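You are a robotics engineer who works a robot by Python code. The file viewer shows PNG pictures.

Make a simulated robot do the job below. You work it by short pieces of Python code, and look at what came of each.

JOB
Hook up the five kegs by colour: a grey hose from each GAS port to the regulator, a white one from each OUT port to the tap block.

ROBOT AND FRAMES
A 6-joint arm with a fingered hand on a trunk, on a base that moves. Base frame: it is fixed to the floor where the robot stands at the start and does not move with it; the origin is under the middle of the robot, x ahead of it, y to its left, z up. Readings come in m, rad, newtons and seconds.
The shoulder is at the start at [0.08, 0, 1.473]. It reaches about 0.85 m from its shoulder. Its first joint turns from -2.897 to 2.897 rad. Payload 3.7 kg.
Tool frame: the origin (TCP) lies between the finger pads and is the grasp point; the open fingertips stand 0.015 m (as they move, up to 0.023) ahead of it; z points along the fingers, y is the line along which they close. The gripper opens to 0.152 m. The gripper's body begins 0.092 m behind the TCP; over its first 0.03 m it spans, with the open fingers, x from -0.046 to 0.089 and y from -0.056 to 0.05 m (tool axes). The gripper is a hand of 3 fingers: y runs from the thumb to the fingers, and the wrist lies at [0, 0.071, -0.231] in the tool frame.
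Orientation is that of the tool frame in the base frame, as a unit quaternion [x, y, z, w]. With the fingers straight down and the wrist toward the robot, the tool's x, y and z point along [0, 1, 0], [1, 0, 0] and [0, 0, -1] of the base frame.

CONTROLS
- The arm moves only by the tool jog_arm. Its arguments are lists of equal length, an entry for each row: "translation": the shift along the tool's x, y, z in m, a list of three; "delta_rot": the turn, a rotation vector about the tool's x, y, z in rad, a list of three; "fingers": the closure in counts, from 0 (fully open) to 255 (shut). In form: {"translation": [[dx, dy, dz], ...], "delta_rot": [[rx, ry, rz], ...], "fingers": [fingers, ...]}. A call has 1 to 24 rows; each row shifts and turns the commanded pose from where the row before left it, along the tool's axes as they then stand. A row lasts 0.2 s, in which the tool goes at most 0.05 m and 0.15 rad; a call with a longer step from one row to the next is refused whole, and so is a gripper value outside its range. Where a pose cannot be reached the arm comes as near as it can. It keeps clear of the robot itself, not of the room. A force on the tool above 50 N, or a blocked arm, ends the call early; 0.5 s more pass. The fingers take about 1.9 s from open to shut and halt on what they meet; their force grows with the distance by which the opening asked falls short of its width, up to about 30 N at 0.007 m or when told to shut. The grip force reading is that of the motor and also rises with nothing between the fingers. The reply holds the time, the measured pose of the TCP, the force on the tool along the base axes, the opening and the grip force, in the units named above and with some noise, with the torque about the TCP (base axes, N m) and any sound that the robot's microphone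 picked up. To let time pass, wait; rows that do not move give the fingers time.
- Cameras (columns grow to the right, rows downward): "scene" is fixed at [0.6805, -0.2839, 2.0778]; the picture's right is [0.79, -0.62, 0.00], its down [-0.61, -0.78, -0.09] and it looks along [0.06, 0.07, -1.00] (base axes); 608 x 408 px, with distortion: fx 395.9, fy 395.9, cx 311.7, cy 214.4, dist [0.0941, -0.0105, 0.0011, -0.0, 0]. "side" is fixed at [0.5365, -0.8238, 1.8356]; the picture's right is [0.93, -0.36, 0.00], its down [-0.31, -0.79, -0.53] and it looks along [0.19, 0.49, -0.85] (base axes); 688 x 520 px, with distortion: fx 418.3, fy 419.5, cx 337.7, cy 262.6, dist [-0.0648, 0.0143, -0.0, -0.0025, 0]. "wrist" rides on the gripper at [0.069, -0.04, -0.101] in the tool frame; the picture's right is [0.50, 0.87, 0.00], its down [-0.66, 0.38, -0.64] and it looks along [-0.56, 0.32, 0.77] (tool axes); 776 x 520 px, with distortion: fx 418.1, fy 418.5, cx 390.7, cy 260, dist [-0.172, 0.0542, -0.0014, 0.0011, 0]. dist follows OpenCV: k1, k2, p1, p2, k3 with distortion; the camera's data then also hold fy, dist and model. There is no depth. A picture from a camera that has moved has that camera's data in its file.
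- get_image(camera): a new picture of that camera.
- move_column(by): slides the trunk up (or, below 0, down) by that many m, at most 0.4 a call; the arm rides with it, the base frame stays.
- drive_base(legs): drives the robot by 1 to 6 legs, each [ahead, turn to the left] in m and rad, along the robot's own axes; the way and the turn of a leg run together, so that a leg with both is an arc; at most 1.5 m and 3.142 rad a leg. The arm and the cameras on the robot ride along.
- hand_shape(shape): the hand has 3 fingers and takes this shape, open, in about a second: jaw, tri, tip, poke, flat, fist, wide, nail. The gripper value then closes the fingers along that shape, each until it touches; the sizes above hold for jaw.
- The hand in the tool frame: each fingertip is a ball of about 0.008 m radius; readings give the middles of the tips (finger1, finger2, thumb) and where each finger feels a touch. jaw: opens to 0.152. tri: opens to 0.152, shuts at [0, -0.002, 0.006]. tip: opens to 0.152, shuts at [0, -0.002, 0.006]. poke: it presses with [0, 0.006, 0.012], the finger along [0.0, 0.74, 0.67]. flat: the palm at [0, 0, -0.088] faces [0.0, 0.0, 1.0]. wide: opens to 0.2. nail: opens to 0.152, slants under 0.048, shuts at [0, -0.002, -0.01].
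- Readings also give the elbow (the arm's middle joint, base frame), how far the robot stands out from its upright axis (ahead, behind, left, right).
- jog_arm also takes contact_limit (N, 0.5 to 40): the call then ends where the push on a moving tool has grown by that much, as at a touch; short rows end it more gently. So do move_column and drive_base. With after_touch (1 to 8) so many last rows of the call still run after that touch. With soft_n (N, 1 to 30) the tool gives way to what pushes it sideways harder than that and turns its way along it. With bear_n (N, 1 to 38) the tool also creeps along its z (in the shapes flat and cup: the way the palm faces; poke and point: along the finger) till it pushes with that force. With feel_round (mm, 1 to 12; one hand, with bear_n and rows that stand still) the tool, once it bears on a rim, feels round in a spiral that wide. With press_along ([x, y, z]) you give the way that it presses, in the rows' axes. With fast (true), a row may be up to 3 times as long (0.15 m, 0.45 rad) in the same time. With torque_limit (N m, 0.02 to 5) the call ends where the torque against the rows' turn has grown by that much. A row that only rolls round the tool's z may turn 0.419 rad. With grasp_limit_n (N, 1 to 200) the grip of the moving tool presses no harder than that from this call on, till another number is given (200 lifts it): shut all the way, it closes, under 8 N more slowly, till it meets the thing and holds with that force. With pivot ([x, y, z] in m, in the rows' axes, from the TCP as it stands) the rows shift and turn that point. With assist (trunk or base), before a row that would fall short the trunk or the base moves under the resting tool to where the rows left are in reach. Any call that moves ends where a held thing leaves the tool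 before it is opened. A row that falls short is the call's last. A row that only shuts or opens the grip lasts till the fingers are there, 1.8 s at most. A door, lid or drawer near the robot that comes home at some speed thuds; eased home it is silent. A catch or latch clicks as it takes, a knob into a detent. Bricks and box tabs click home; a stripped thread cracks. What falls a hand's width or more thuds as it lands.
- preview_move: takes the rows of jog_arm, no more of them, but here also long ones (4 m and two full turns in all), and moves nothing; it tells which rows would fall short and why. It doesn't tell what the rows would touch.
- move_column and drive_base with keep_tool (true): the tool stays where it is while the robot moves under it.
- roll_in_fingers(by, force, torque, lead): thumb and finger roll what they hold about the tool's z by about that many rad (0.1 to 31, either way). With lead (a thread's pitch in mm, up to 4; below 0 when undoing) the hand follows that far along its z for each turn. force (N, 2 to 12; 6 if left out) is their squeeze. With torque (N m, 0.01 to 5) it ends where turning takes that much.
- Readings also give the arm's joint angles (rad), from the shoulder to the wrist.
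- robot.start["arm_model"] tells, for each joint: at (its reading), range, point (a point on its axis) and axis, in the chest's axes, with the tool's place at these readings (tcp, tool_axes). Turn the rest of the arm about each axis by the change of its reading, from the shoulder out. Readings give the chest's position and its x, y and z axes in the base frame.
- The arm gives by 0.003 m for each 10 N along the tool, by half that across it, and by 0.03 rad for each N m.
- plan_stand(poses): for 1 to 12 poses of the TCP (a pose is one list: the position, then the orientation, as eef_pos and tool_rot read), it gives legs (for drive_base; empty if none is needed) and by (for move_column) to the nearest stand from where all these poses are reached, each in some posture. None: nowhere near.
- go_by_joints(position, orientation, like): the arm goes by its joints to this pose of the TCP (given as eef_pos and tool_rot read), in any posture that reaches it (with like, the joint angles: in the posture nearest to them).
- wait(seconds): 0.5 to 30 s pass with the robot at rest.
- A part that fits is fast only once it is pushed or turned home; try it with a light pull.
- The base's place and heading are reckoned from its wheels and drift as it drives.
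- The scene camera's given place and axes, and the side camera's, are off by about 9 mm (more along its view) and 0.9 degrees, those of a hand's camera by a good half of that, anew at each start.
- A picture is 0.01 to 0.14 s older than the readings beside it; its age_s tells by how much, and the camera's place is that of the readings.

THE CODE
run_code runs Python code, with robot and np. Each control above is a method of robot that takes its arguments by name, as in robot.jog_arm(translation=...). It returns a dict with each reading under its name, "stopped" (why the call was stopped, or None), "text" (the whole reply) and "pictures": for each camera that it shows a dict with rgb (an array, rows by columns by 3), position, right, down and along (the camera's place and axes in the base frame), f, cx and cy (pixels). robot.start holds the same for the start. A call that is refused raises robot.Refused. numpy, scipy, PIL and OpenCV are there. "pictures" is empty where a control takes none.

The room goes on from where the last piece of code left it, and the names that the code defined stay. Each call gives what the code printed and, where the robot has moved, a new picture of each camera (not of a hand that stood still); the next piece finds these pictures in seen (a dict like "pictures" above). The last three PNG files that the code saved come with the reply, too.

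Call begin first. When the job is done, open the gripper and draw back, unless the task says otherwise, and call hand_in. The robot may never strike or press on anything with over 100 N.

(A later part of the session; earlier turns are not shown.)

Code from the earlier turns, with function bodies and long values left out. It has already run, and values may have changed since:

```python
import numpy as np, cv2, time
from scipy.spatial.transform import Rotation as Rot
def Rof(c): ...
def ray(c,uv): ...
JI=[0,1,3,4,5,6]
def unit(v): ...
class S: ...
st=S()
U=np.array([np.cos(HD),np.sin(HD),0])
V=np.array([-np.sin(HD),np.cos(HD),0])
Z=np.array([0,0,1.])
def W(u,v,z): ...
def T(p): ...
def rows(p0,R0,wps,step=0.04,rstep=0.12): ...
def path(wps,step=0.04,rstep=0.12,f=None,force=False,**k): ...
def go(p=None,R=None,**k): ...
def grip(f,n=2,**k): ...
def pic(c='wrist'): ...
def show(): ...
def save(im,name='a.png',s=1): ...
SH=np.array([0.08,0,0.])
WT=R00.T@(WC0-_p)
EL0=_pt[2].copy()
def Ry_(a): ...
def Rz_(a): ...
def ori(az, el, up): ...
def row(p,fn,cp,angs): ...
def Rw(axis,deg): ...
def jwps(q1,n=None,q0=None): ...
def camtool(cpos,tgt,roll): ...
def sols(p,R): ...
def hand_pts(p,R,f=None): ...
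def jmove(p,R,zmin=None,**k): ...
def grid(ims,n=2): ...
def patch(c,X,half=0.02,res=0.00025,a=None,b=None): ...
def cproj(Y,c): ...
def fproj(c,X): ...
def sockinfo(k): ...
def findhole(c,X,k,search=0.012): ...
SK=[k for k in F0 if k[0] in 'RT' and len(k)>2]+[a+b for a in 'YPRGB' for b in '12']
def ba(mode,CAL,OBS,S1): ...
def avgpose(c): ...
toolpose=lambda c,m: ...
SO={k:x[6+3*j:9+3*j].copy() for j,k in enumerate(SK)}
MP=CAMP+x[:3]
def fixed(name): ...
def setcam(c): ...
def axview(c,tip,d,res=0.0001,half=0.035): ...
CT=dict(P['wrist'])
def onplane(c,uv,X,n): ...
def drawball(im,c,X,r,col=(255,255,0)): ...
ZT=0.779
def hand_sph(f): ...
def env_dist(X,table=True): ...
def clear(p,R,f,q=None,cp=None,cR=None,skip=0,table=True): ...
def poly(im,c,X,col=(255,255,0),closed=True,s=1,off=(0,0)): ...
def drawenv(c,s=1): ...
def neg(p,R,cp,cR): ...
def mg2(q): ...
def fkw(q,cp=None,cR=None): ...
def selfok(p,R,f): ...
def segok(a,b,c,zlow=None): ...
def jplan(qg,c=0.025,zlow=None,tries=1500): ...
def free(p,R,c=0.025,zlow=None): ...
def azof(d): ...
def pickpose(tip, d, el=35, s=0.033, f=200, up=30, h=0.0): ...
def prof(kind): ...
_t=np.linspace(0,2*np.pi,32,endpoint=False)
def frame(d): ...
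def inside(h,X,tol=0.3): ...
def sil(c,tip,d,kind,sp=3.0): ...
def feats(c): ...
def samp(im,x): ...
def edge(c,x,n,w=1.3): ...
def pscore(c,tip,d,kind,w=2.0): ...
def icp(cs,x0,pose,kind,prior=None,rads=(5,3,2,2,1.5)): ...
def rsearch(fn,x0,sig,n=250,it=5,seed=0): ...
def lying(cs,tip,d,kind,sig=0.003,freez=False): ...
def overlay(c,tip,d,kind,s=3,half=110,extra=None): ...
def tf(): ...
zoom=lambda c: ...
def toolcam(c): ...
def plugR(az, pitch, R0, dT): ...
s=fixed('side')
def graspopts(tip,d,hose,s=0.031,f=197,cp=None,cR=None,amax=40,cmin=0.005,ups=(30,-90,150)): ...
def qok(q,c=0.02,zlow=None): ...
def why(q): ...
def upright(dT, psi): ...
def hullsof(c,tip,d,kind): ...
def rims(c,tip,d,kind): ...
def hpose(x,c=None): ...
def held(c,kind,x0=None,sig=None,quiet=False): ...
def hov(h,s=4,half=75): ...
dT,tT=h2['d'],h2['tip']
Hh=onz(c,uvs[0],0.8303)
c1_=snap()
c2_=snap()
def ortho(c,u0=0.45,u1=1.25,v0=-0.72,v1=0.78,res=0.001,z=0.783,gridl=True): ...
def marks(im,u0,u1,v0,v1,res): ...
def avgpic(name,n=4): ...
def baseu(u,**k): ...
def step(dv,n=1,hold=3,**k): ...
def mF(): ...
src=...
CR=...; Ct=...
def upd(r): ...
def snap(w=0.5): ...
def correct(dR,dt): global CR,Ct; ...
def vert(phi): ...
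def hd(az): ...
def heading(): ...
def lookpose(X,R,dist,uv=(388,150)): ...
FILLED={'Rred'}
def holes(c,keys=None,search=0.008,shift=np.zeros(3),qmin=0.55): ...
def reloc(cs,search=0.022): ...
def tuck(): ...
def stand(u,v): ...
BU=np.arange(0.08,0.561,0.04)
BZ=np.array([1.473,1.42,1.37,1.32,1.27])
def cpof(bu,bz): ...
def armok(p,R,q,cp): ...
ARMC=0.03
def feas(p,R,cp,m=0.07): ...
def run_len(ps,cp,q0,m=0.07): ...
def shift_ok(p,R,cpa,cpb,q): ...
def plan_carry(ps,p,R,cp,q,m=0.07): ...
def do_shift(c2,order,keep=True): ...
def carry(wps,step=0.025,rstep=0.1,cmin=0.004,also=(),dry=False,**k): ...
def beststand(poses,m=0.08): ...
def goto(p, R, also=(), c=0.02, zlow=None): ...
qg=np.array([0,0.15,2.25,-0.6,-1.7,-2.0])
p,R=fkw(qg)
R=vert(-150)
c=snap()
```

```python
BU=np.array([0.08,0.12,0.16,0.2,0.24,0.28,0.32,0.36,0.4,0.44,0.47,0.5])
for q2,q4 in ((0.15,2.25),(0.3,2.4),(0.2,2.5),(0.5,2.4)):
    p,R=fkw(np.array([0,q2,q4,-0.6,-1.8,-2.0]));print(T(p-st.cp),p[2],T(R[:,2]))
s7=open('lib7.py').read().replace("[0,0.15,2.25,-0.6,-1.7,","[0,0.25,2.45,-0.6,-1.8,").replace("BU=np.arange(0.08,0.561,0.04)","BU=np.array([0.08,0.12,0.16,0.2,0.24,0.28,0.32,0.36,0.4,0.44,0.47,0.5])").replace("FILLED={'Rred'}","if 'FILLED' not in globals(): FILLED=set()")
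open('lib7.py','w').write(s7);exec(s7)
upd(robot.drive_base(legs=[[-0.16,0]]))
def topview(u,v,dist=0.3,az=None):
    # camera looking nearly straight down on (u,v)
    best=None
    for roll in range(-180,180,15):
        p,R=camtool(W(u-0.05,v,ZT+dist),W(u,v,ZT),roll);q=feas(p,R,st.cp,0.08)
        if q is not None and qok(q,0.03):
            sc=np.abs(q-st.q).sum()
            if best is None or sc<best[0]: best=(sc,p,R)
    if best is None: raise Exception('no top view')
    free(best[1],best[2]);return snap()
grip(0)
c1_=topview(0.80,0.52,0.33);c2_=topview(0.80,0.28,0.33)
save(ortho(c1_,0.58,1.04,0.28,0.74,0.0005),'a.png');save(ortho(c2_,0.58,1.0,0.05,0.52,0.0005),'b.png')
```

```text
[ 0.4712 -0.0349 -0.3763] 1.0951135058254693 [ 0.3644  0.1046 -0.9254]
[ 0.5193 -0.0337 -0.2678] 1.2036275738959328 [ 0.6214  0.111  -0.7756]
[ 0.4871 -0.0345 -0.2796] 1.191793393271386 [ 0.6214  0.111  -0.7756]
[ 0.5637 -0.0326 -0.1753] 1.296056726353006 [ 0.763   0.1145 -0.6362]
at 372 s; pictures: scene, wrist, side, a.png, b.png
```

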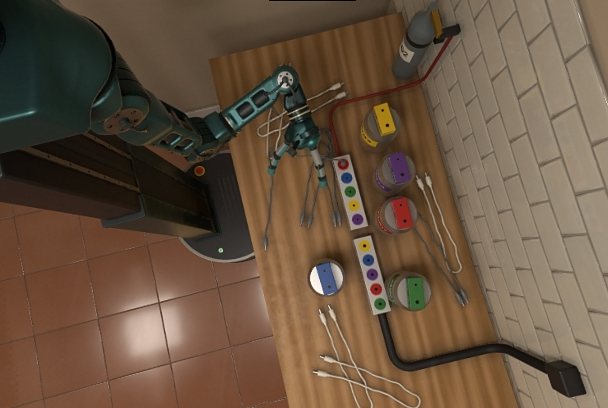

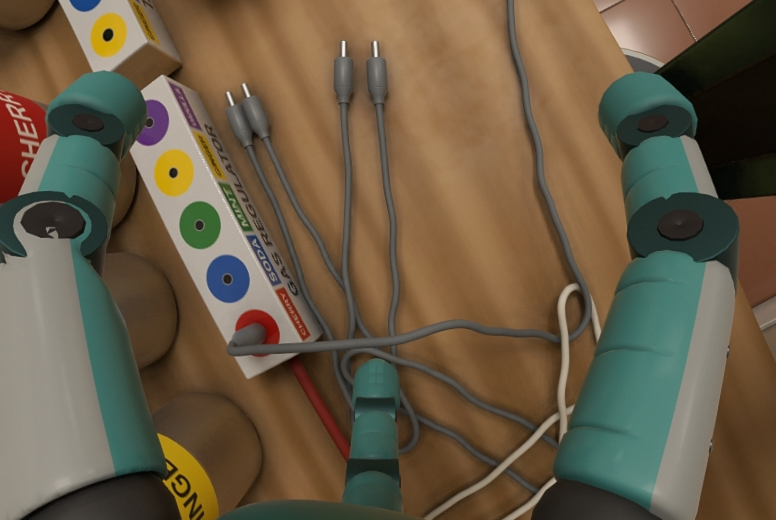

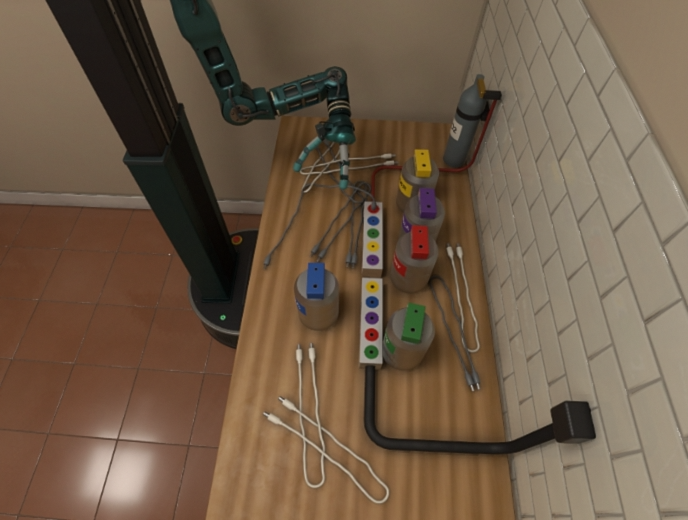

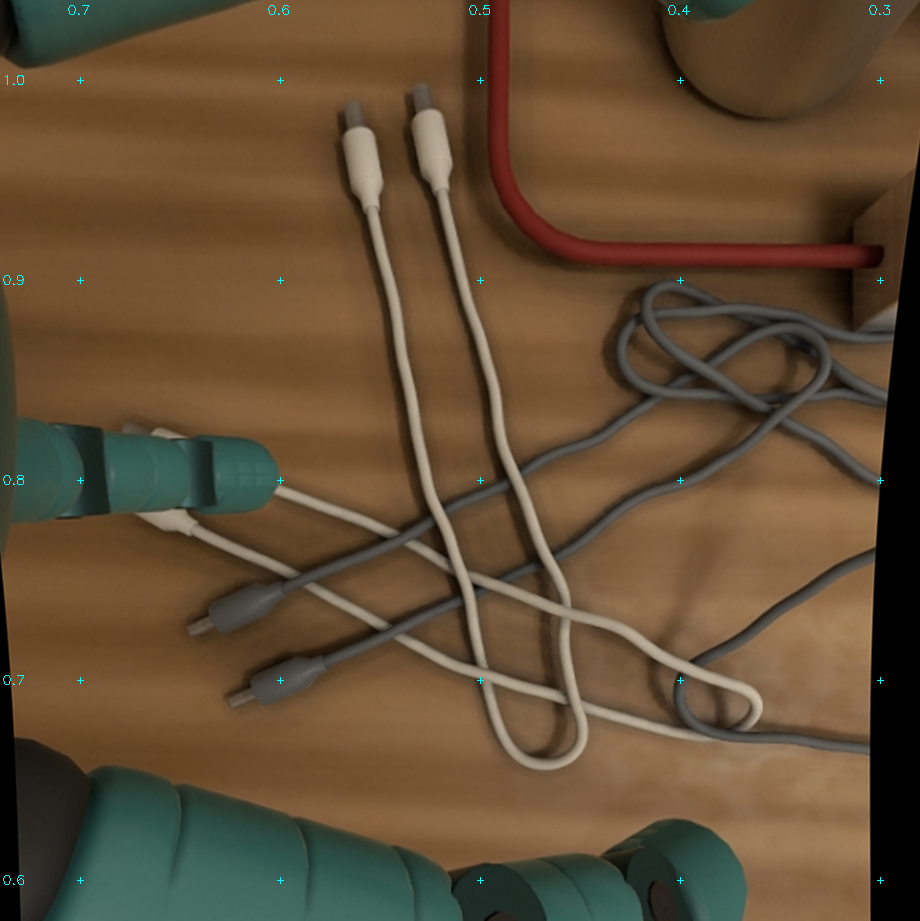

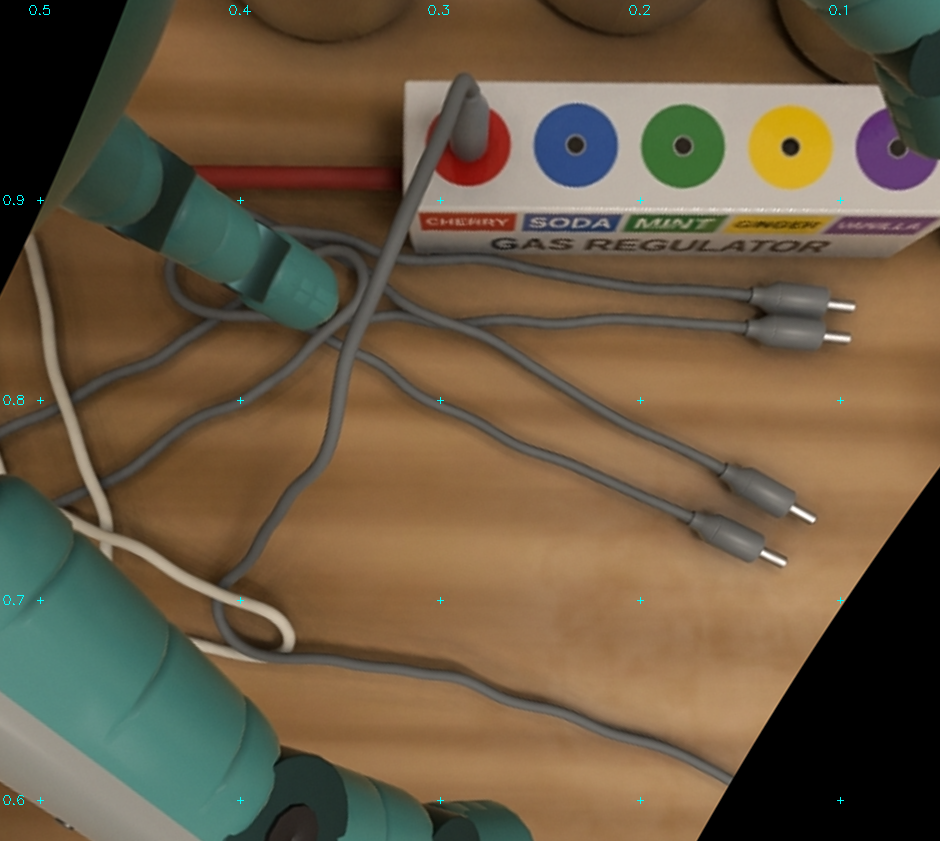

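```python
src=r'''
def shape(s):
    if st.r['shape']!=s: upd(robot.hand_shape(shape=s));st.f=0
def vpose(tip,d,side,phi_k,h,sh='jaw',s=0.0285):
    # upright hand; the single finger stands on side (+1 left of the plug); h: fingertip bottoms above the table
    az=azof(d);R=vert(az+90*side+120*phi_k);m=tip-s*unit([d[0],d[1],0]);p=m-0.0045*hd(az+90*side)
    p[2]=ZT+h+(0.015 if sh=='jaw' else -0.0015);return p,R
def vhover(tip,d,kind,side,k,sh='jaw',f=203,sig=0.004,also=(),zlow=None):
    p,R=vpose(tip,d,side,k,0.035,sh);p0,_=vpose(tip,d,side,k,0,sh)
    if st.r['shape']!=sh:
        if clear(st.p,st.R,0)[0]<0.02: raise Exception('no room to open')
        shape(sh)
    grip(f,grasp_limit_n=200)
    goto(p+0.04*Z,R,also=[(p0,R)]+list(also),c=0.008,zlow=zlow);go(p,R,step=0.02,contact_limit=4);c=snap()
    t,dd=lying(c,tip,d,kind,sig=sig);st.pick=dict(tip=t,d=dd,kind=kind,side=side,k=k,sh=sh)
    return overlay(c,t,dd,kind,s=2,half=120)
def vgrasp(force=5,shift=0.0):
    k=st.pick;p,R=vpose(k['tip'],k['d'],k['side'],k['k'],0.019,k['sh']);go(p,R,step=0.01,contact_limit=3)
    r=go(p-0.026*Z,R,step=0.0015,contact_limit=2.5);hh=st.p[2]-(p[2]-0.019);print('touch height %.1f'%(1000*hh),r.get('touch'))
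    if hh>0.003: return False
    grip(255,4,grasp_limit_n=force,bear_n=4);tf()
    go(st.p+0.015*Z,step=0.005);snap();tf()
    st.dT=R.T@k['d'];st.mT=st.R.T@(0.0045*hd(azof(k['d'])+90*k['side']))+[0,0,0.006 if k['sh']=='jaw' else -0.0105]
    t=st.r.get('touch');return t is not None and all(x is not None for x in t)
def plugat(u,v,az): return W(u,v,ZT+0.008),hd(az)
def kopts(tip,d,side):
    for k in (0,1,2):
        p,R=vpose(tip,d,side,k,0);b=beststand([(p,R),(p+0.08*Z,R)])
        print('side',side,'k',k,'phi',round((azof(d)+90*side+120*k+180)%360-180),None if b is None else (T(b[1]).round(2),neg(p,R,b[1],st.cR).round(2)),clear(p,R,203,skip=1)[:2])
'''
exec(src);open('lib8.py','w').write(src)
tip,d=plugat(0.982,0.564,8)
kopts(tip,d,1)
```

```text
side 1 k 0 phi 98 None (np.float64(0.029931913959613737), 'table')
side 1 k 1 phi -142 (array([0.5 , 0.36, 1.47]), array([-0.6 ,  0.39,  0.73, -0.79, -0.88, -1.68])) (np.float64(0.029931913959613737), 'table')
side 1 k 2 phi -22 (array([0.47, 0.36, 1.42]), array([-0.28,  0.5 ,  0.76,  0.74, -1.23,  1.49])) (np.float64(0.029931913959613737), 'table')
at 372 s; pictures: none, as the robot has not moved
```

```python
im=vhover(tip,d,'w',1,2);k=st.pick
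save(grid([im,axview(st.c,k['tip'],k['d'])[:, :480].repeat(1,0) if False else cv2.resize(axview(st.c,k['tip'],k['d']),(1120,480))]))if False else None
save(im,'a.png',1.5);save(axview(st.c,k['tip'],k['d']),'b.png')
```

```text
stand -> [0.468 0.357 1.42 ]
lying fit score 0.23 rms 0.52 n 57 tip [0.9762 0.5569 0.787 ] az -1.9 el 0.0 moved [-5.8 -7.1  0. ]
at 390 s; pictures: scene, wrist, side, a.png, b.png
```

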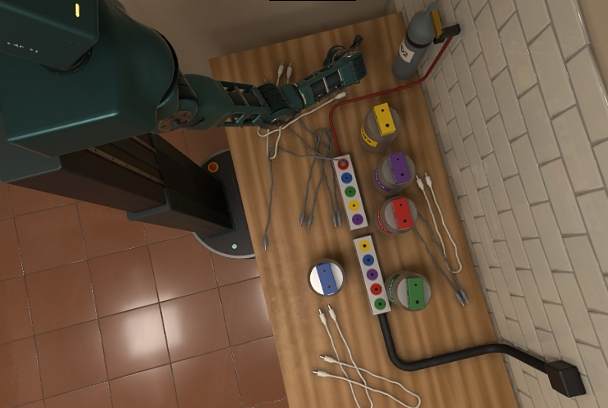

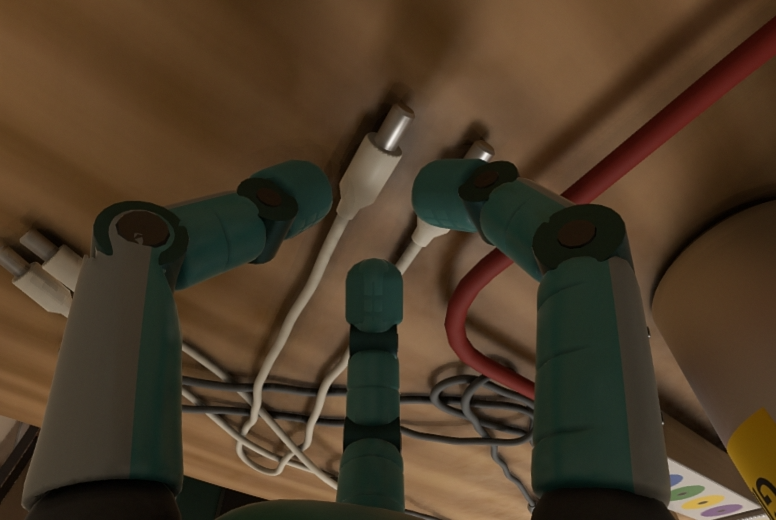

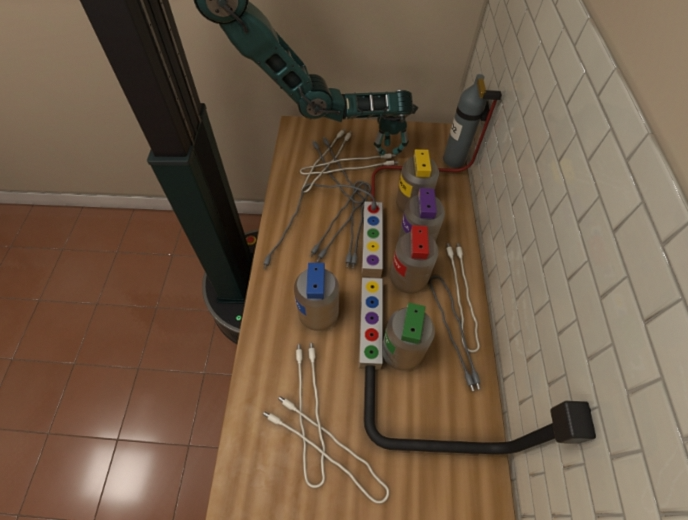

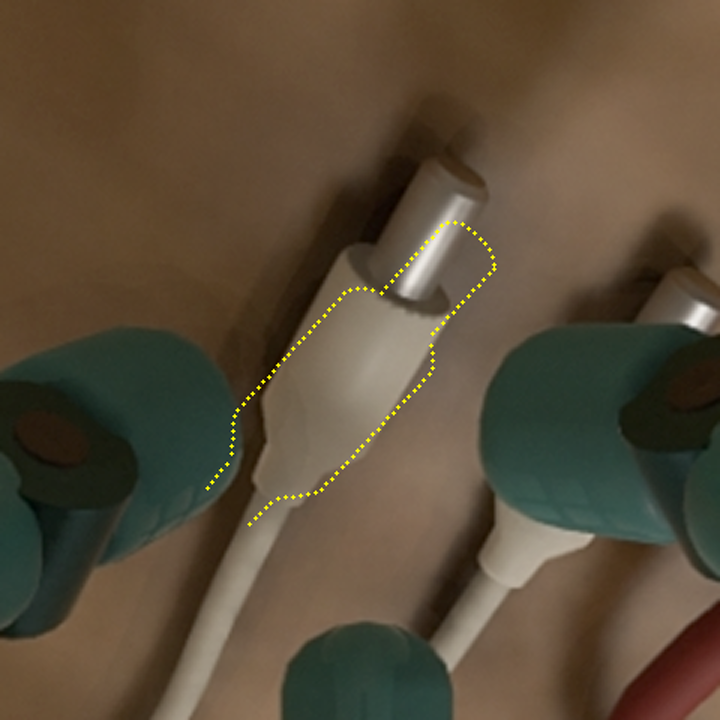

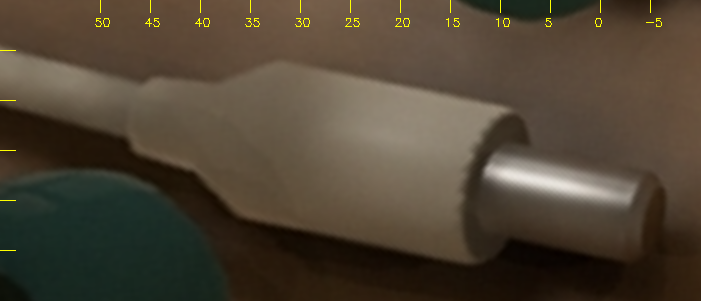

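```python
src=r'''
def edge(c,x,n,w=1.3):
    pi,po=samp(c['pn'],x-w*n),samp(c['pn'],x+w*n);dl=samp(c['li'],x-w*n)-samp(c['li'],x+w*n)
    if KIND=='w': e2=np.clip(dl*1.6,0,0.7)+np.clip(-dl*1.2,0,0.5)*np.minimum(pi,po)
    else: e2=np.minimum(np.abs(dl)*1.2,0.7)*np.minimum(pi,0.4+0.6*po)
    return np.minimum(np.maximum(pi-po,0)+e2,1.0)
def pscore(c,tip,d,kind,w=2.0):
    S=sil(c,tip,d,kind);x,n=S[:,:2],S[:,2:4];pin=S[:,7]==0
    pi=samp(c['pn'],x-w*n);t=samp(c['teal'],x-w*n)
    e=edge(c,x,n,w)+0.5*(pi-1)*(1-0.85*t)
    e=np.where(pin,np.maximum(e,np.minimum(np.abs(samp(c['li'],x-w*n)-samp(c['li'],x+w*n))*1.2,0.5)*(1-t)),e)
    return e.mean()
def lying(cs,tip,d,kind,sig=0.003,freez=False,sa_=0.1,n=250,zs=0.002):
    global KIND;KIND=kind
    cs=cs if isinstance(cs,list) else [cs]
    for c in cs: feats(c)
    e1,e2=frame(d)
    def pose(x,c=None):
        if freez: dd=unit(d+x[2]*e1+x[4]*e2)
        else: dd=np.array([np.cos(x[2]),np.sin(x[2]),0])
        return np.array([x[0],x[1],x[3]])+0.028*dd,dd
    m=tip-0.028*d;z0=m[2] if freez else ZT+0.008;x0=np.array([m[0],m[1],0 if freez else np.arctan2(d[1],d[0]),z0,0])
    sg=np.array([sig,sig,sa_,zs*freez,sa_*freez])
    x,v=rsearch(lambda x:np.mean([pscore(c,*pose(x),kind,4.0)+pscore(c,*pose(x),kind,2.0) for c in cs])/2,x0,sg,n=n,it=3)
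    x,v=rsearch(lambda x:np.mean([pscore(c,*pose(x),kind) for c in cs]),x,np.array([0.001,0.001,0.05,0.001*freez,0.05*freez]),n=100,it=3)
    x,e,n=icp(cs,x,pose,kind,lambda x:np.array([(x[3]-z0)/(0.02 if freez else 0.00005),x[4]/(1 if freez else 0.003)]))
    t2,d2=pose(x);st.fit=v;print('fit score %.2f rms %.2f n %d tip'%(v,e,n),T(t2),'az %.1f el %.1f'%(azof(d2),np.degrees(np.arcsin(d2[2]))),'moved',np.round(T(t2-tip)*1000,1))
    return t2,d2
KIND='g'
'''
exec(src);open('lib5.py','a').write(src)
_held=held
def held(c,kind,**k):
    global KIND;KIND=kind;return _held(c,kind,**k)
PINW=0.0045
c=st.c;t,dd=lying(c,tip,d,'w',sig=0.004)
save(overlay(c,t,dd,'w',s=3,half=90),'a.png');save(axview(c,t,dd),'b.png')
```

```text
fit score 0.65 rms 0.49 n 139 tip [0.9808 0.5643 0.787 ] az 11.3 el 0.0 moved [-1.2  0.3 -0. ]
at 390 s; pictures: a.png, b.png
```

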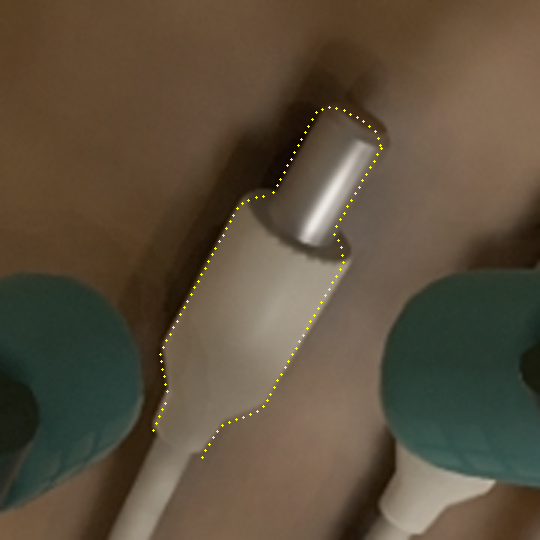

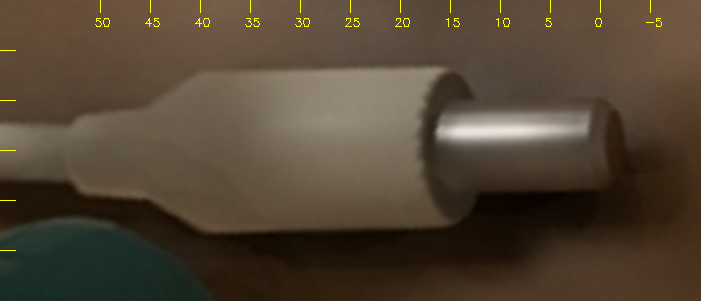

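```python
def prof(kind):
    rp=0.0030 if kind=='g' else 0.0045
    return [[(0,rp-0.0007),(0.0008,rp),(0.0155,rp)],[(0.015,0.007),(0.0158,0.0077),(0.040,0.008),(0.046,0.0042)],[(0.046,0.0042),(0.0522,0.004)]]
st.pick.update(tip=t,d=dd)
print(vgrasp());c=snap(2);tf();save(zoom(c))
```

```text
STOPPED: stopped in row 15: the force on the tool changed by as much as was asked; t
touch height 1.8 [None, [-0.0192, 0.0127, 0.0157], None]
  f 255 r [17.3 16.2 18.4] z [5.1 5.9 6.3] open 0.0201 gf 4.4 touch [[0.0117, 0.0027, 0.0058], [-0.012, 0.0012, 0.0057], [-0.0006, -0.015, 0.0103]] F [-0.6 -0.2  2.7]
  f 255 r [17.3 16.2 18.4] z [5.4 5.9 6.3] open 0.0204 gf 5.2 touch [[0.0113, 0.0031, 0.0054], [-0.0118, 0.0022, 0.006], [-0.0001, -0.0123, 0.0062]] F [0.2 0.2 0.1]
True
  f 255 r [18.6 17.9 18.4] z [5.7 6.7 6.3] open 0.02 gf 3.8 touch [[0.0112, 0.004, 0.006], [-0.012, 0.0016, 0.0063], [-0.0001, -0.0115, 0.0064]] F [-0.   0.2 -0.2]
at 400 s; pictures: scene, wrist, side, a.png
```

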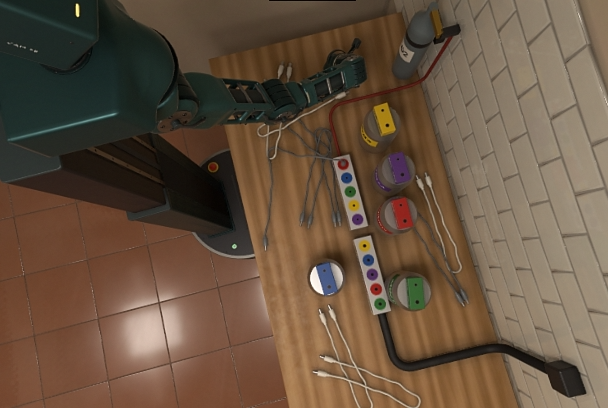

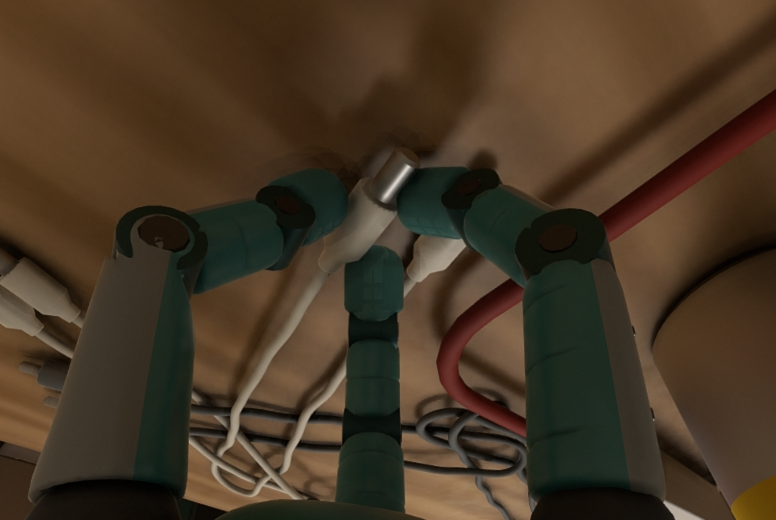

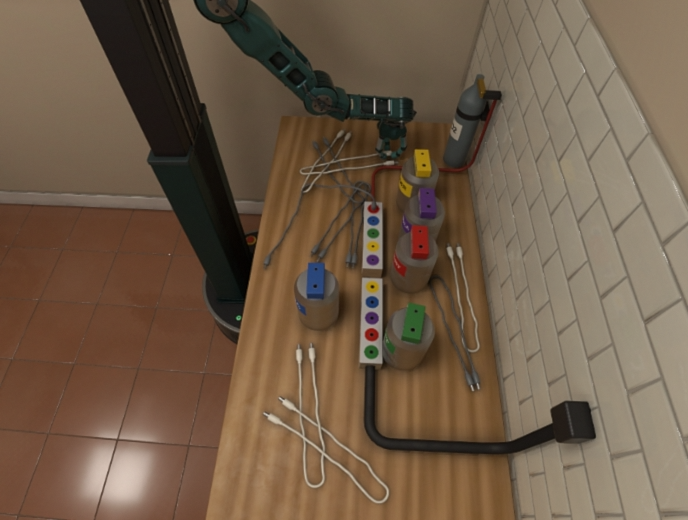

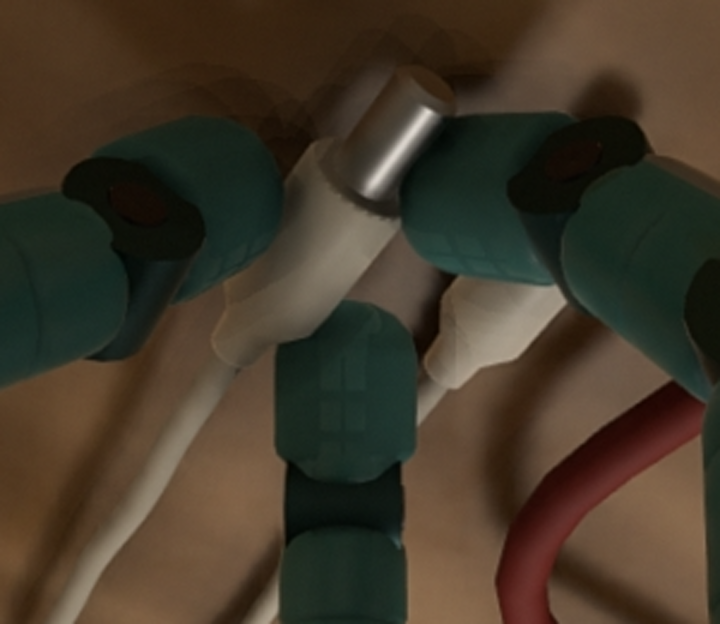

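```python
src=r'''
def swing_wps(pts,dyaw=0,Rn=None,m=0.12,sp=0.02):
    # the tool goes through pts; its nominal orientation Rn yaws by dyaw; it leans outward where the wrist needs it
    Rn=st.Rn if Rn is None else Rn
    P_=[st.p.copy()]+[np.array(p,float) for p in pts];L=np.r_[0,np.cumsum([np.linalg.norm(b-a) for a,b in zip(P_,P_[1:])])]
    n=int(max(L[-1]/sp,abs(dyaw)/5,2))+1;ts=np.linspace(0,1,n+1);X=np.array([[np.interp(t*L[-1],L,[p[i] for p in P_]) for i in range(3)] for t in ts])
    def pose(i,tl):
        o=X[i]-(st.cp+st.cR@SH);o[2]=0;return X[i],Rw(np.cross(unit(o),Z),tl)@Rw(Z,dyaw*ts[i])@Rn
    need=[]
    for i in range(n+1):
        for tl in range(0,86,4):
            if feas(*pose(i,tl),st.cp,m if i>2 else 0.03) is not None: break
        else: raise Exception('swing out of reach at %s'%T(X[i]))
        need.append(tl)
    need=np.array(need,float);need[0]=max(need[0],st.tilt)
    tl=np.array([np.max(need-4*np.abs(np.arange(n+1)-i)) for i in range(n+1)])
    return [pose(i,tl[i]) for i in range(n+1)],Rw(Z,dyaw)@Rn,tl
def swing(pts,dyaw=0,cmin=0.01,lim=5,**k):
    wp,Rn,tl=swing_wps(pts,dyaw,**k)
    cl=[clear(p,R,st.f,skip=1) for p,R in wp];j=int(np.argmin([c[0] for c in cl]))
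    if cl[j][0]<cmin: raise Exception('swing not clear %s %s'%(T(wp[j][0]),cl[j]))
    r=path(wp,step=0.03,rstep=0.14,contact_limit=lim) if lim else path(wp,step=0.03,rstep=0.14)
    if not r['stopped']: st.Rn=Rn;st.tilt=tl[-1]
    else: st.Rn=st.R.copy();st.tilt=0
    print('swing end',T(st.p).round(3),'tilt',tl[-1],'q',st.q.round(2),'F',mF().round(1));return not r['stopped']
def nominal(): st.Rn=st.R.copy();st.tilt=0
def column(z): do_shift(np.r_[st.cp[:2],z],'z')
def view(name='scene',box=(0.45,1.25,-0.72,0.78),res=0.001,out='a.png'): save(ortho(avgpic(name,2),*box,res),out)
'''
exec(src);open('lib8.py','a').write(src)
nominal();swing([W(0.92,0.55,0.90)]);column(1.473)
swing([W(0.82,0.45,1.08),W(0.76,0.25,1.15)],20);tf()
c=snap();s=fixed('side');save(s['rgb'][60:330,180:480],'a.png',3.5)
```

```text
swing end [0.919 0.551 0.9  ] tilt 0.0 q [-0.28  0.32  1.46  0.7  -1.66  1.79] F [ 0.1 -0.8 -0.6]
Traceback (most recent call last):
  File "code66", line 33, in <module>
    swing([W(0.82,0.45,1.08),W(0.76,0.25,1.15)],20);tf()
    ~~~~~^^^^^^^^^^^^^^^^^^^^^^^^^^^^^^^^^^^^^^^^^^
Exception: swing out of reach at [0.8346 0.4648 1.0535]
at 406 s; pictures: scene, wrist, side
```

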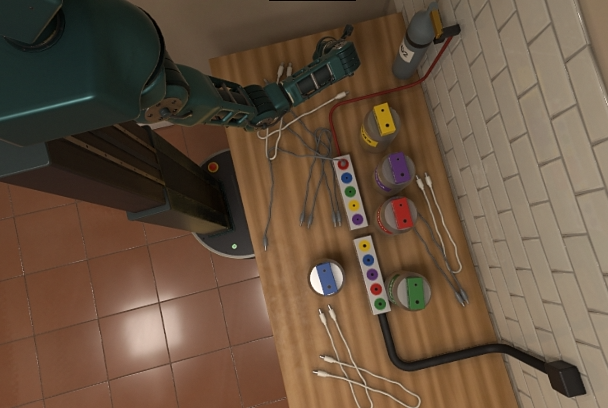

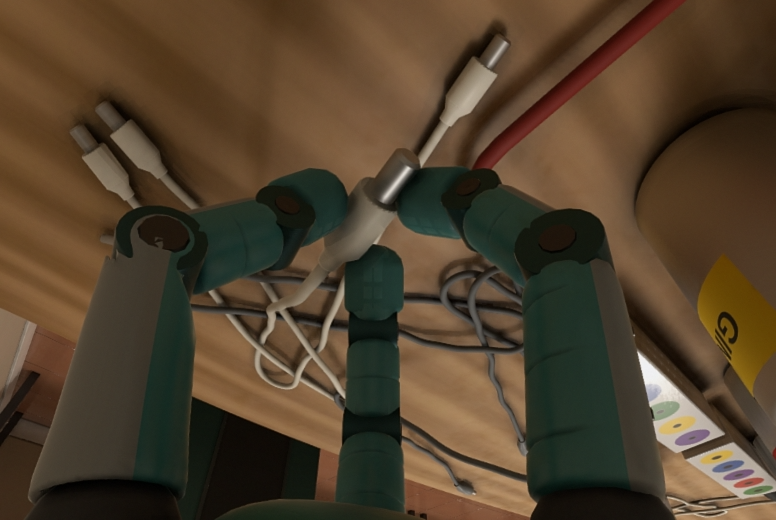

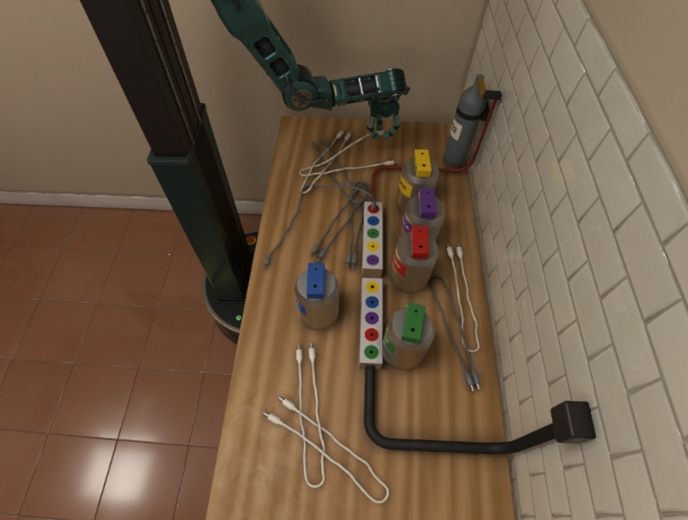

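```python
swing([W(0.92,0.55,1.0)])
upd(robot.drive_base(legs=[[-0.2,0]]))
swing([W(0.74,0.40,1.08),W(0.72,0.2,1.12)],20);tf()
c=snap();s=fixed('side');save(s['rgb'][60:330,180:480],'a.png',3.5)
```

```text
swing end [0.92  0.55  1.001] tilt 0.0 q [-0.28  0.35  1.61  0.72 -1.79  1.9 ] F [-0.1  0.3 -0.4]
STOPPED: stopped in row 17: the held thing left the tool; the commanded pose is now 
swing end [0.729 0.267 1.107] tilt 64.0 q [ 0.5  -0.11  2.37  0.64 -1.82  0.64] F [-0.1 -0.3  0.3]
  f 255 r [11.1  7.9  9.5] z [6.2 6.5 7. ] open 0.0011 gf 0.1 touch None F [-0.1 -0.3  0.3]
at 427 s; pictures: scene, wrist, side, a.png
```

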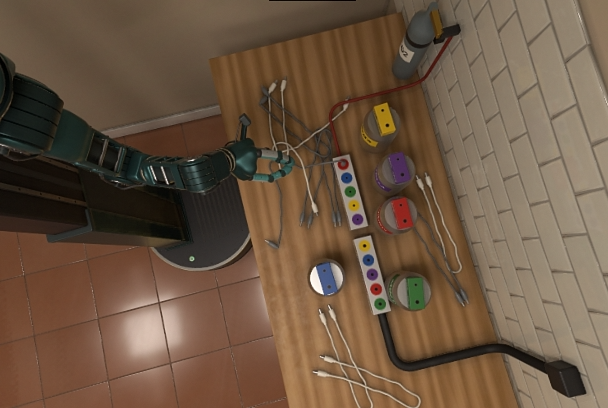

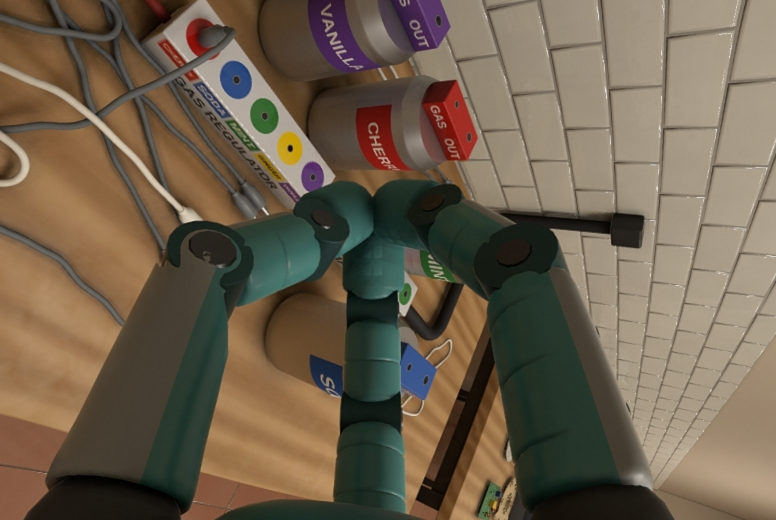

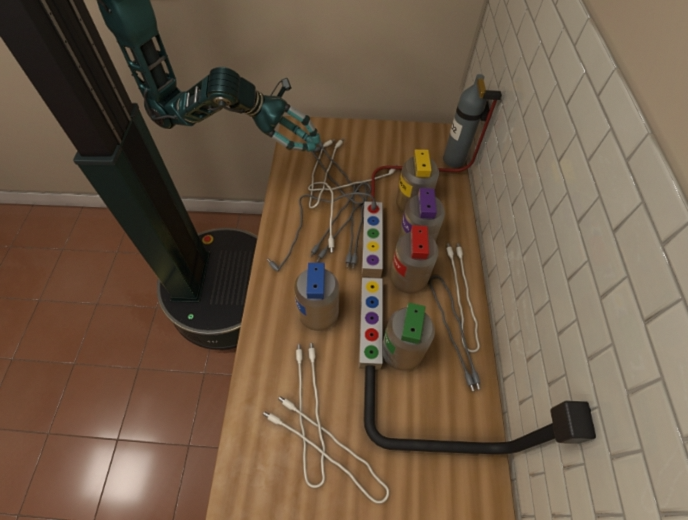

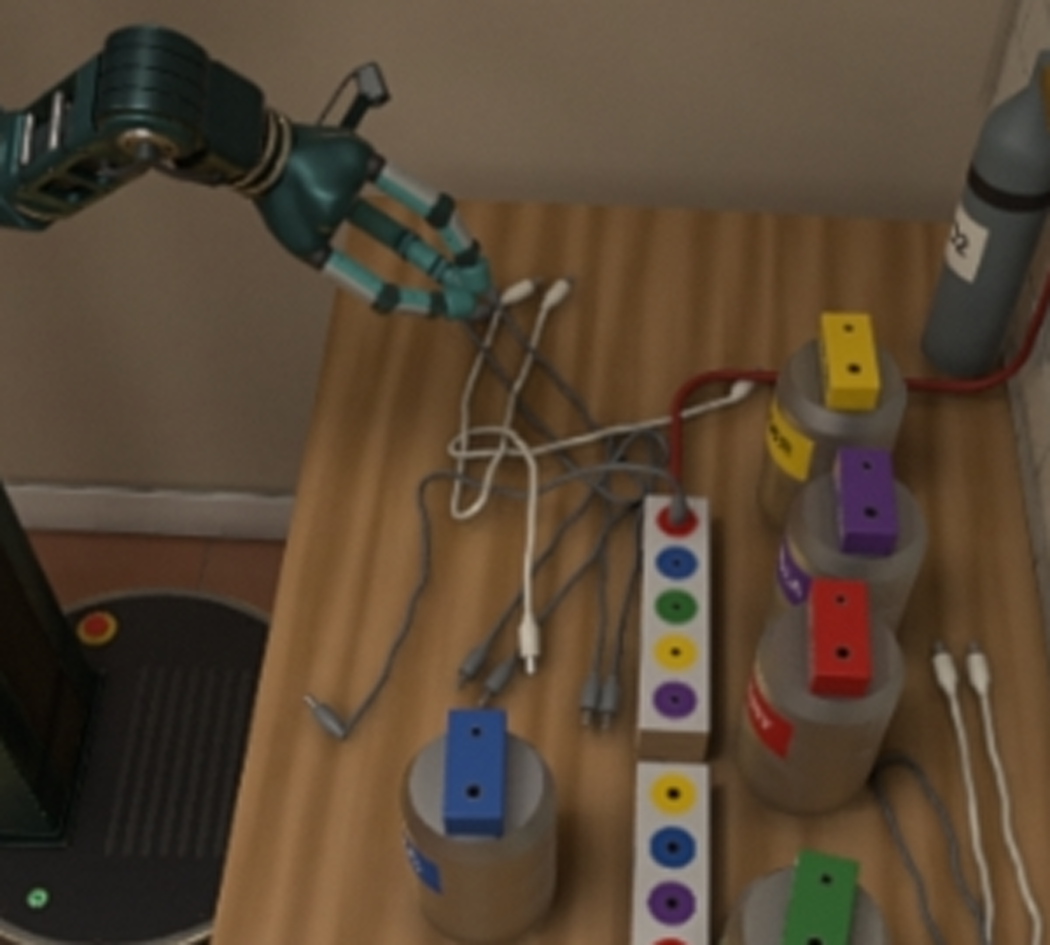

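```python
grip(0,grasp_limit_n=200)
c1_=topview(0.74,0.48,0.36);c2_=topview(0.70,0.20,0.36)
save(ortho(c1_,0.53,1.02,0.24,0.74,0.0006),'a.png');save(ortho(c2_,0.5,0.95,0.0,0.46,0.0006),'b.png')
```

```text
at 434 s; pictures: scene, wrist, side, a.png, b.png
```

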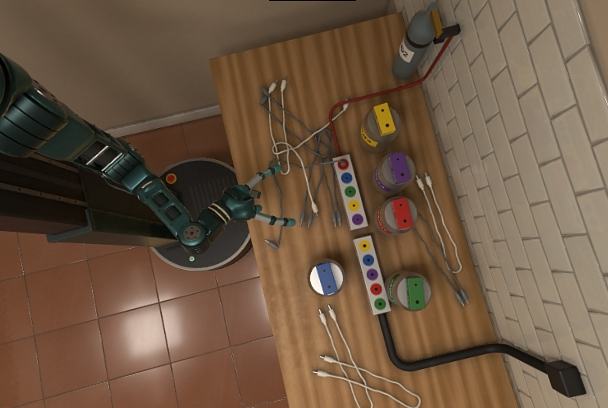

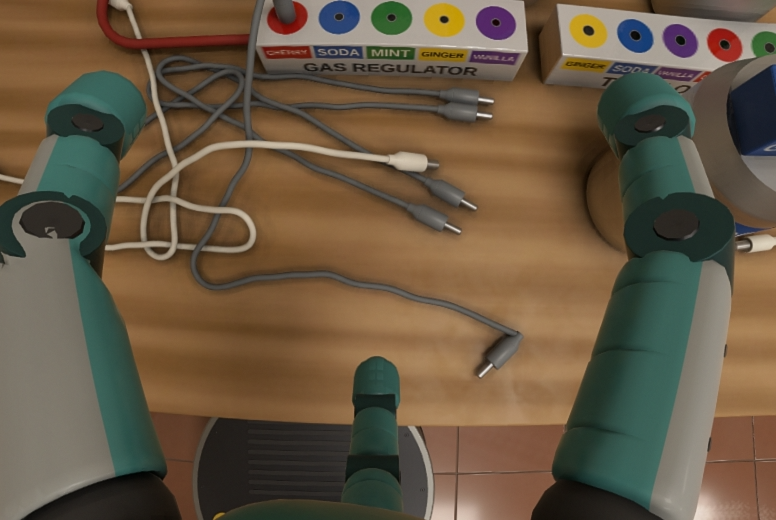

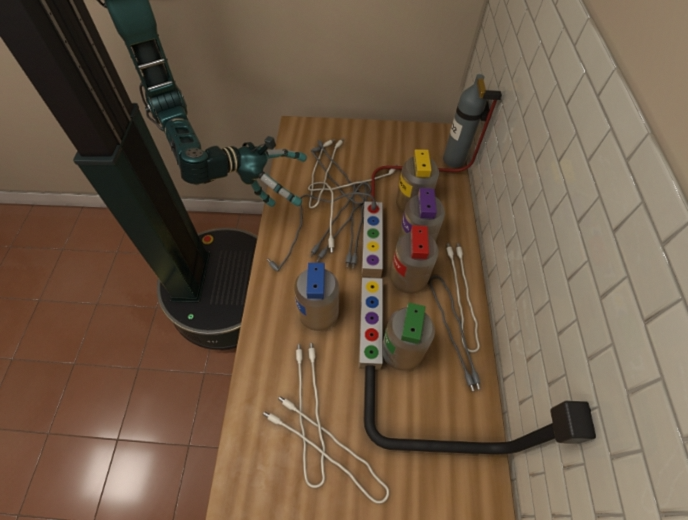

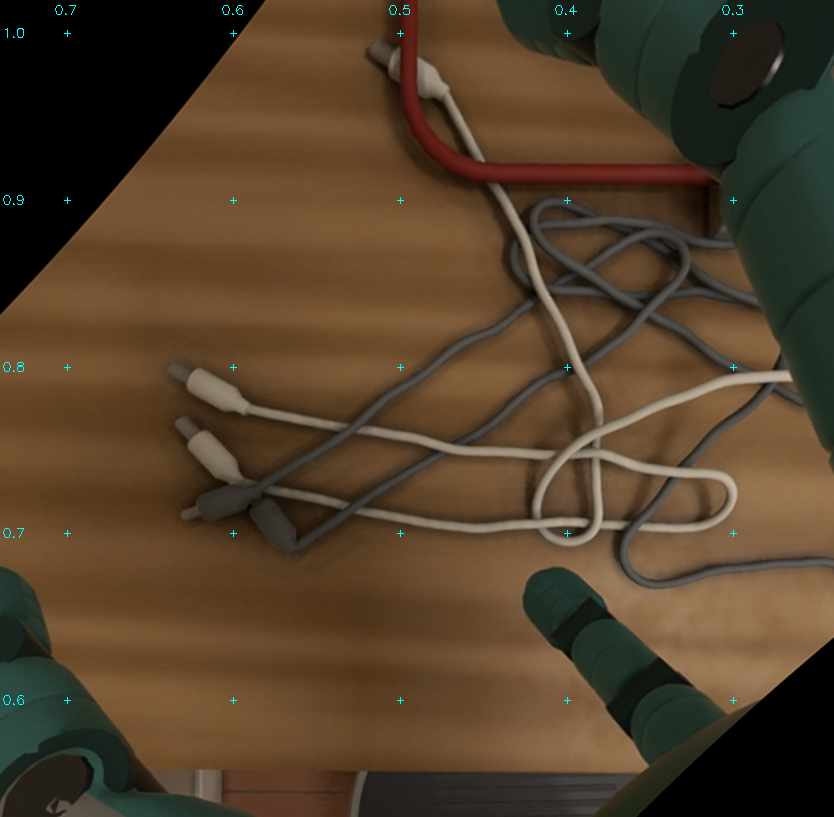

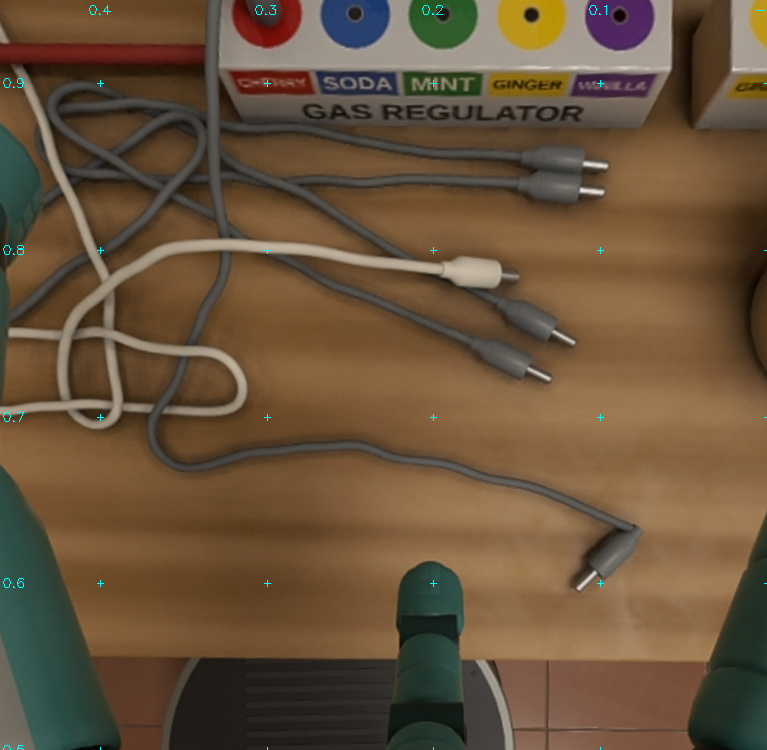

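```python
src=r'''
FANG={'f1':30,'f2':150,'th':270}
def pokepose(u,v,h,fing,az,tilt=25,f=100):
    # one fingertip lowest, standing at azimuth az from the hand's axis; the hand leans over it; h: its bottom above the table
    R=Rw(np.cross(Z,hd(az)),tilt)@ori(az,90,FANG[fing]);a=np.radians(FANG[fing]);r=0.008+0.076*(1-f/255)+0.0012
    return W(u,v,ZT+h+0.009)-R@np.array([r*np.cos(a),r*np.sin(a),0.006]),R
def pokeopts(pts,f=100,tilt=25,azs=range(-180,180,30),fings=('f1','f2','th')):
    out=[]
    for fing in fings:
        for az in azs:
            L=[pokepose(u,v,0,fing,az,tilt,f) for u,v in pts];cl=min((clear(p+0.002*Z,R,f,table=False)[:2] for p,R in rows(*L[0],L[1:],0.02)[2]+L[:1]))
            if cl[0]<0.008: continue
            b=beststand([(L[0][0]+0.06*Z,L[0][1])]+L)
            if b is not None: out.append((round(b[0],2),fing,az,round(cl[0],3),cl[1],T(b[1]).round(2)))
    for o in sorted(out,key=lambda o:-o[0])[:8]: print(o)
def pokedown(u,v,fing,az,tilt=25,f=100,also=(),zlow=None):
    shape('jaw');grip(f,grasp_limit_n=200);st.poke=(fing,az,tilt,f)
    p,R=pokepose(u,v,0.06,fing,az,tilt,f);goto(p,R,also=[pokepose(a,b,0,fing,az,tilt,f) for a,b in [(u,v)]+list(also)],c=0.008,zlow=zlow)
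    go(p-0.03*Z,R,contact_limit=4);c=snap();return c
def poketouch(u,v):
    p,R=pokepose(u,v,0.022,*st.poke);go(p,R,step=0.01,contact_limit=3)
    r=go(p-0.028*Z,R,step=0.0015,contact_limit=2.5);hh=st.p[2]-(p[2]-0.022);print('touch height %.1f'%(1000*hh),r.get('touch'));return hh
def pokedrag(pts,bear=1.5,step=0.012):
    R=st.R.copy();z=st.p[2]
    for u,v in pts:
        p=pokepose(u,v,0,*st.poke)[0];p[2]=st.p[2]
        r=path([(p,st.R)],step=step,bear_n=bear,press_along=(st.R.T@-Z).tolist());print(' at',T(st.p).round(3),'F',T(r['wrist_force']).round(1))
        if r['stopped']: return False
    return True
def mark(c,pts,s=1.0,box=None):
    im=c['rgb'].copy()
    for u,v in pts:
        t=_t[:,None];poly(im,c,W(u,v,ZT+0.004)+0.008*(np.cos(t)*U+np.sin(t)*V))
    return im
def relook(u=0.92,v=0.0):
    R=vert(-150);grip(60);goto(lookpose(W(u,v,0.83),R,0.42,(388,170)),R);c=snap();reloc(c);return c
'''
exec(src);open('lib8.py','a').write(src)
stand(0.36,0.10);relook(0.9,0.1)
PTS=[(0.722,0.317),(0.712,0.2),(0.685,0.12),(0.655,0.04),(0.63,-0.02),(0.62,-0.2)]
pokeopts(PTS)
```

```text
stand [0.361  0.1044 1.4736] heading -1.0
reloc n 11 of 11 shift [-4.9 -2.1  0. ] turn 0.17 deg res 0.3
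(np.float64(0.07), 'th', -60, np.float64(0.019), 'kegB', array([0.2 , 0.1 , 1.37]))
at 463 s; pictures: scene, wrist, side
```

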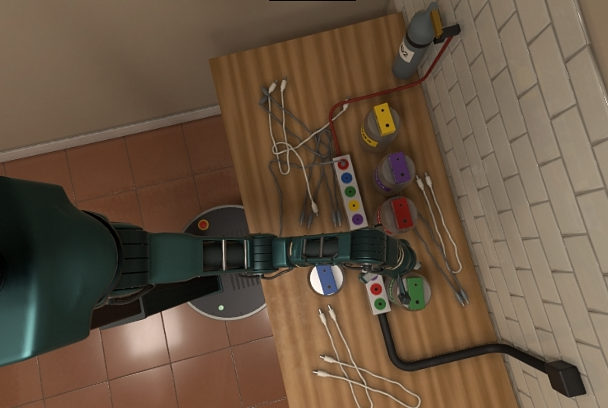

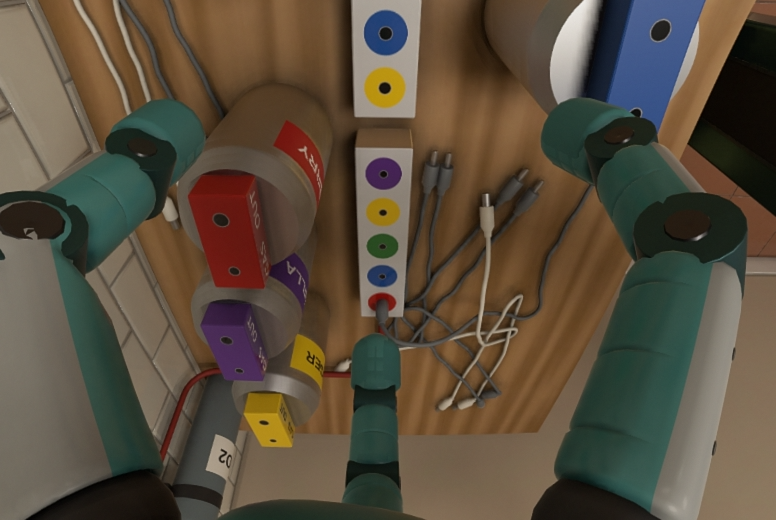

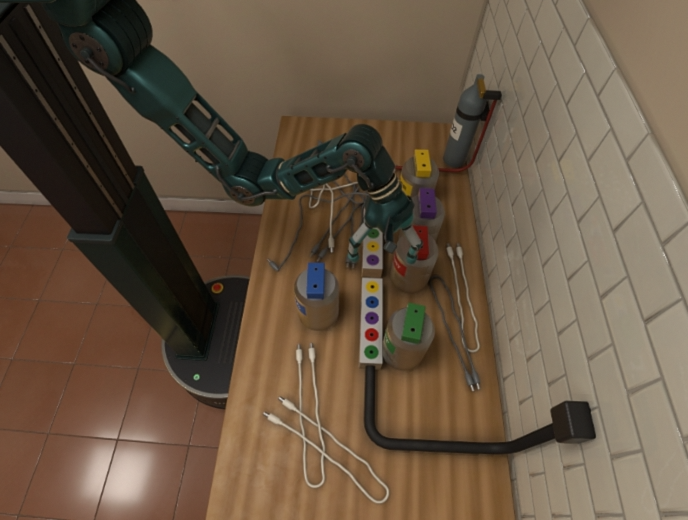

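```python
baseu(0.2)
c=pokedown(*PTS[0],'th',-60,also=PTS[1:]);show()
save(ortho(c,0.64,0.82,0.22,0.44,0.0003),'a.png')
```

```text
stand -> [0.202 0.103 1.37 ]
uvz [0.6974 0.358  0.8477] z-axis [-0.2102  0.3653 -0.9068] y-axis [-0.4561  0.7838  0.4215] q [-0.501  0.614  0.997 -0.262 -1.597 -1.62 ] F [0.0, -0.2, 0.3] open 0.0928 gf 0.2 chest [0.2019 0.1031 1.37  ]
at 473 s; pictures: scene, wrist, side, a.png
```

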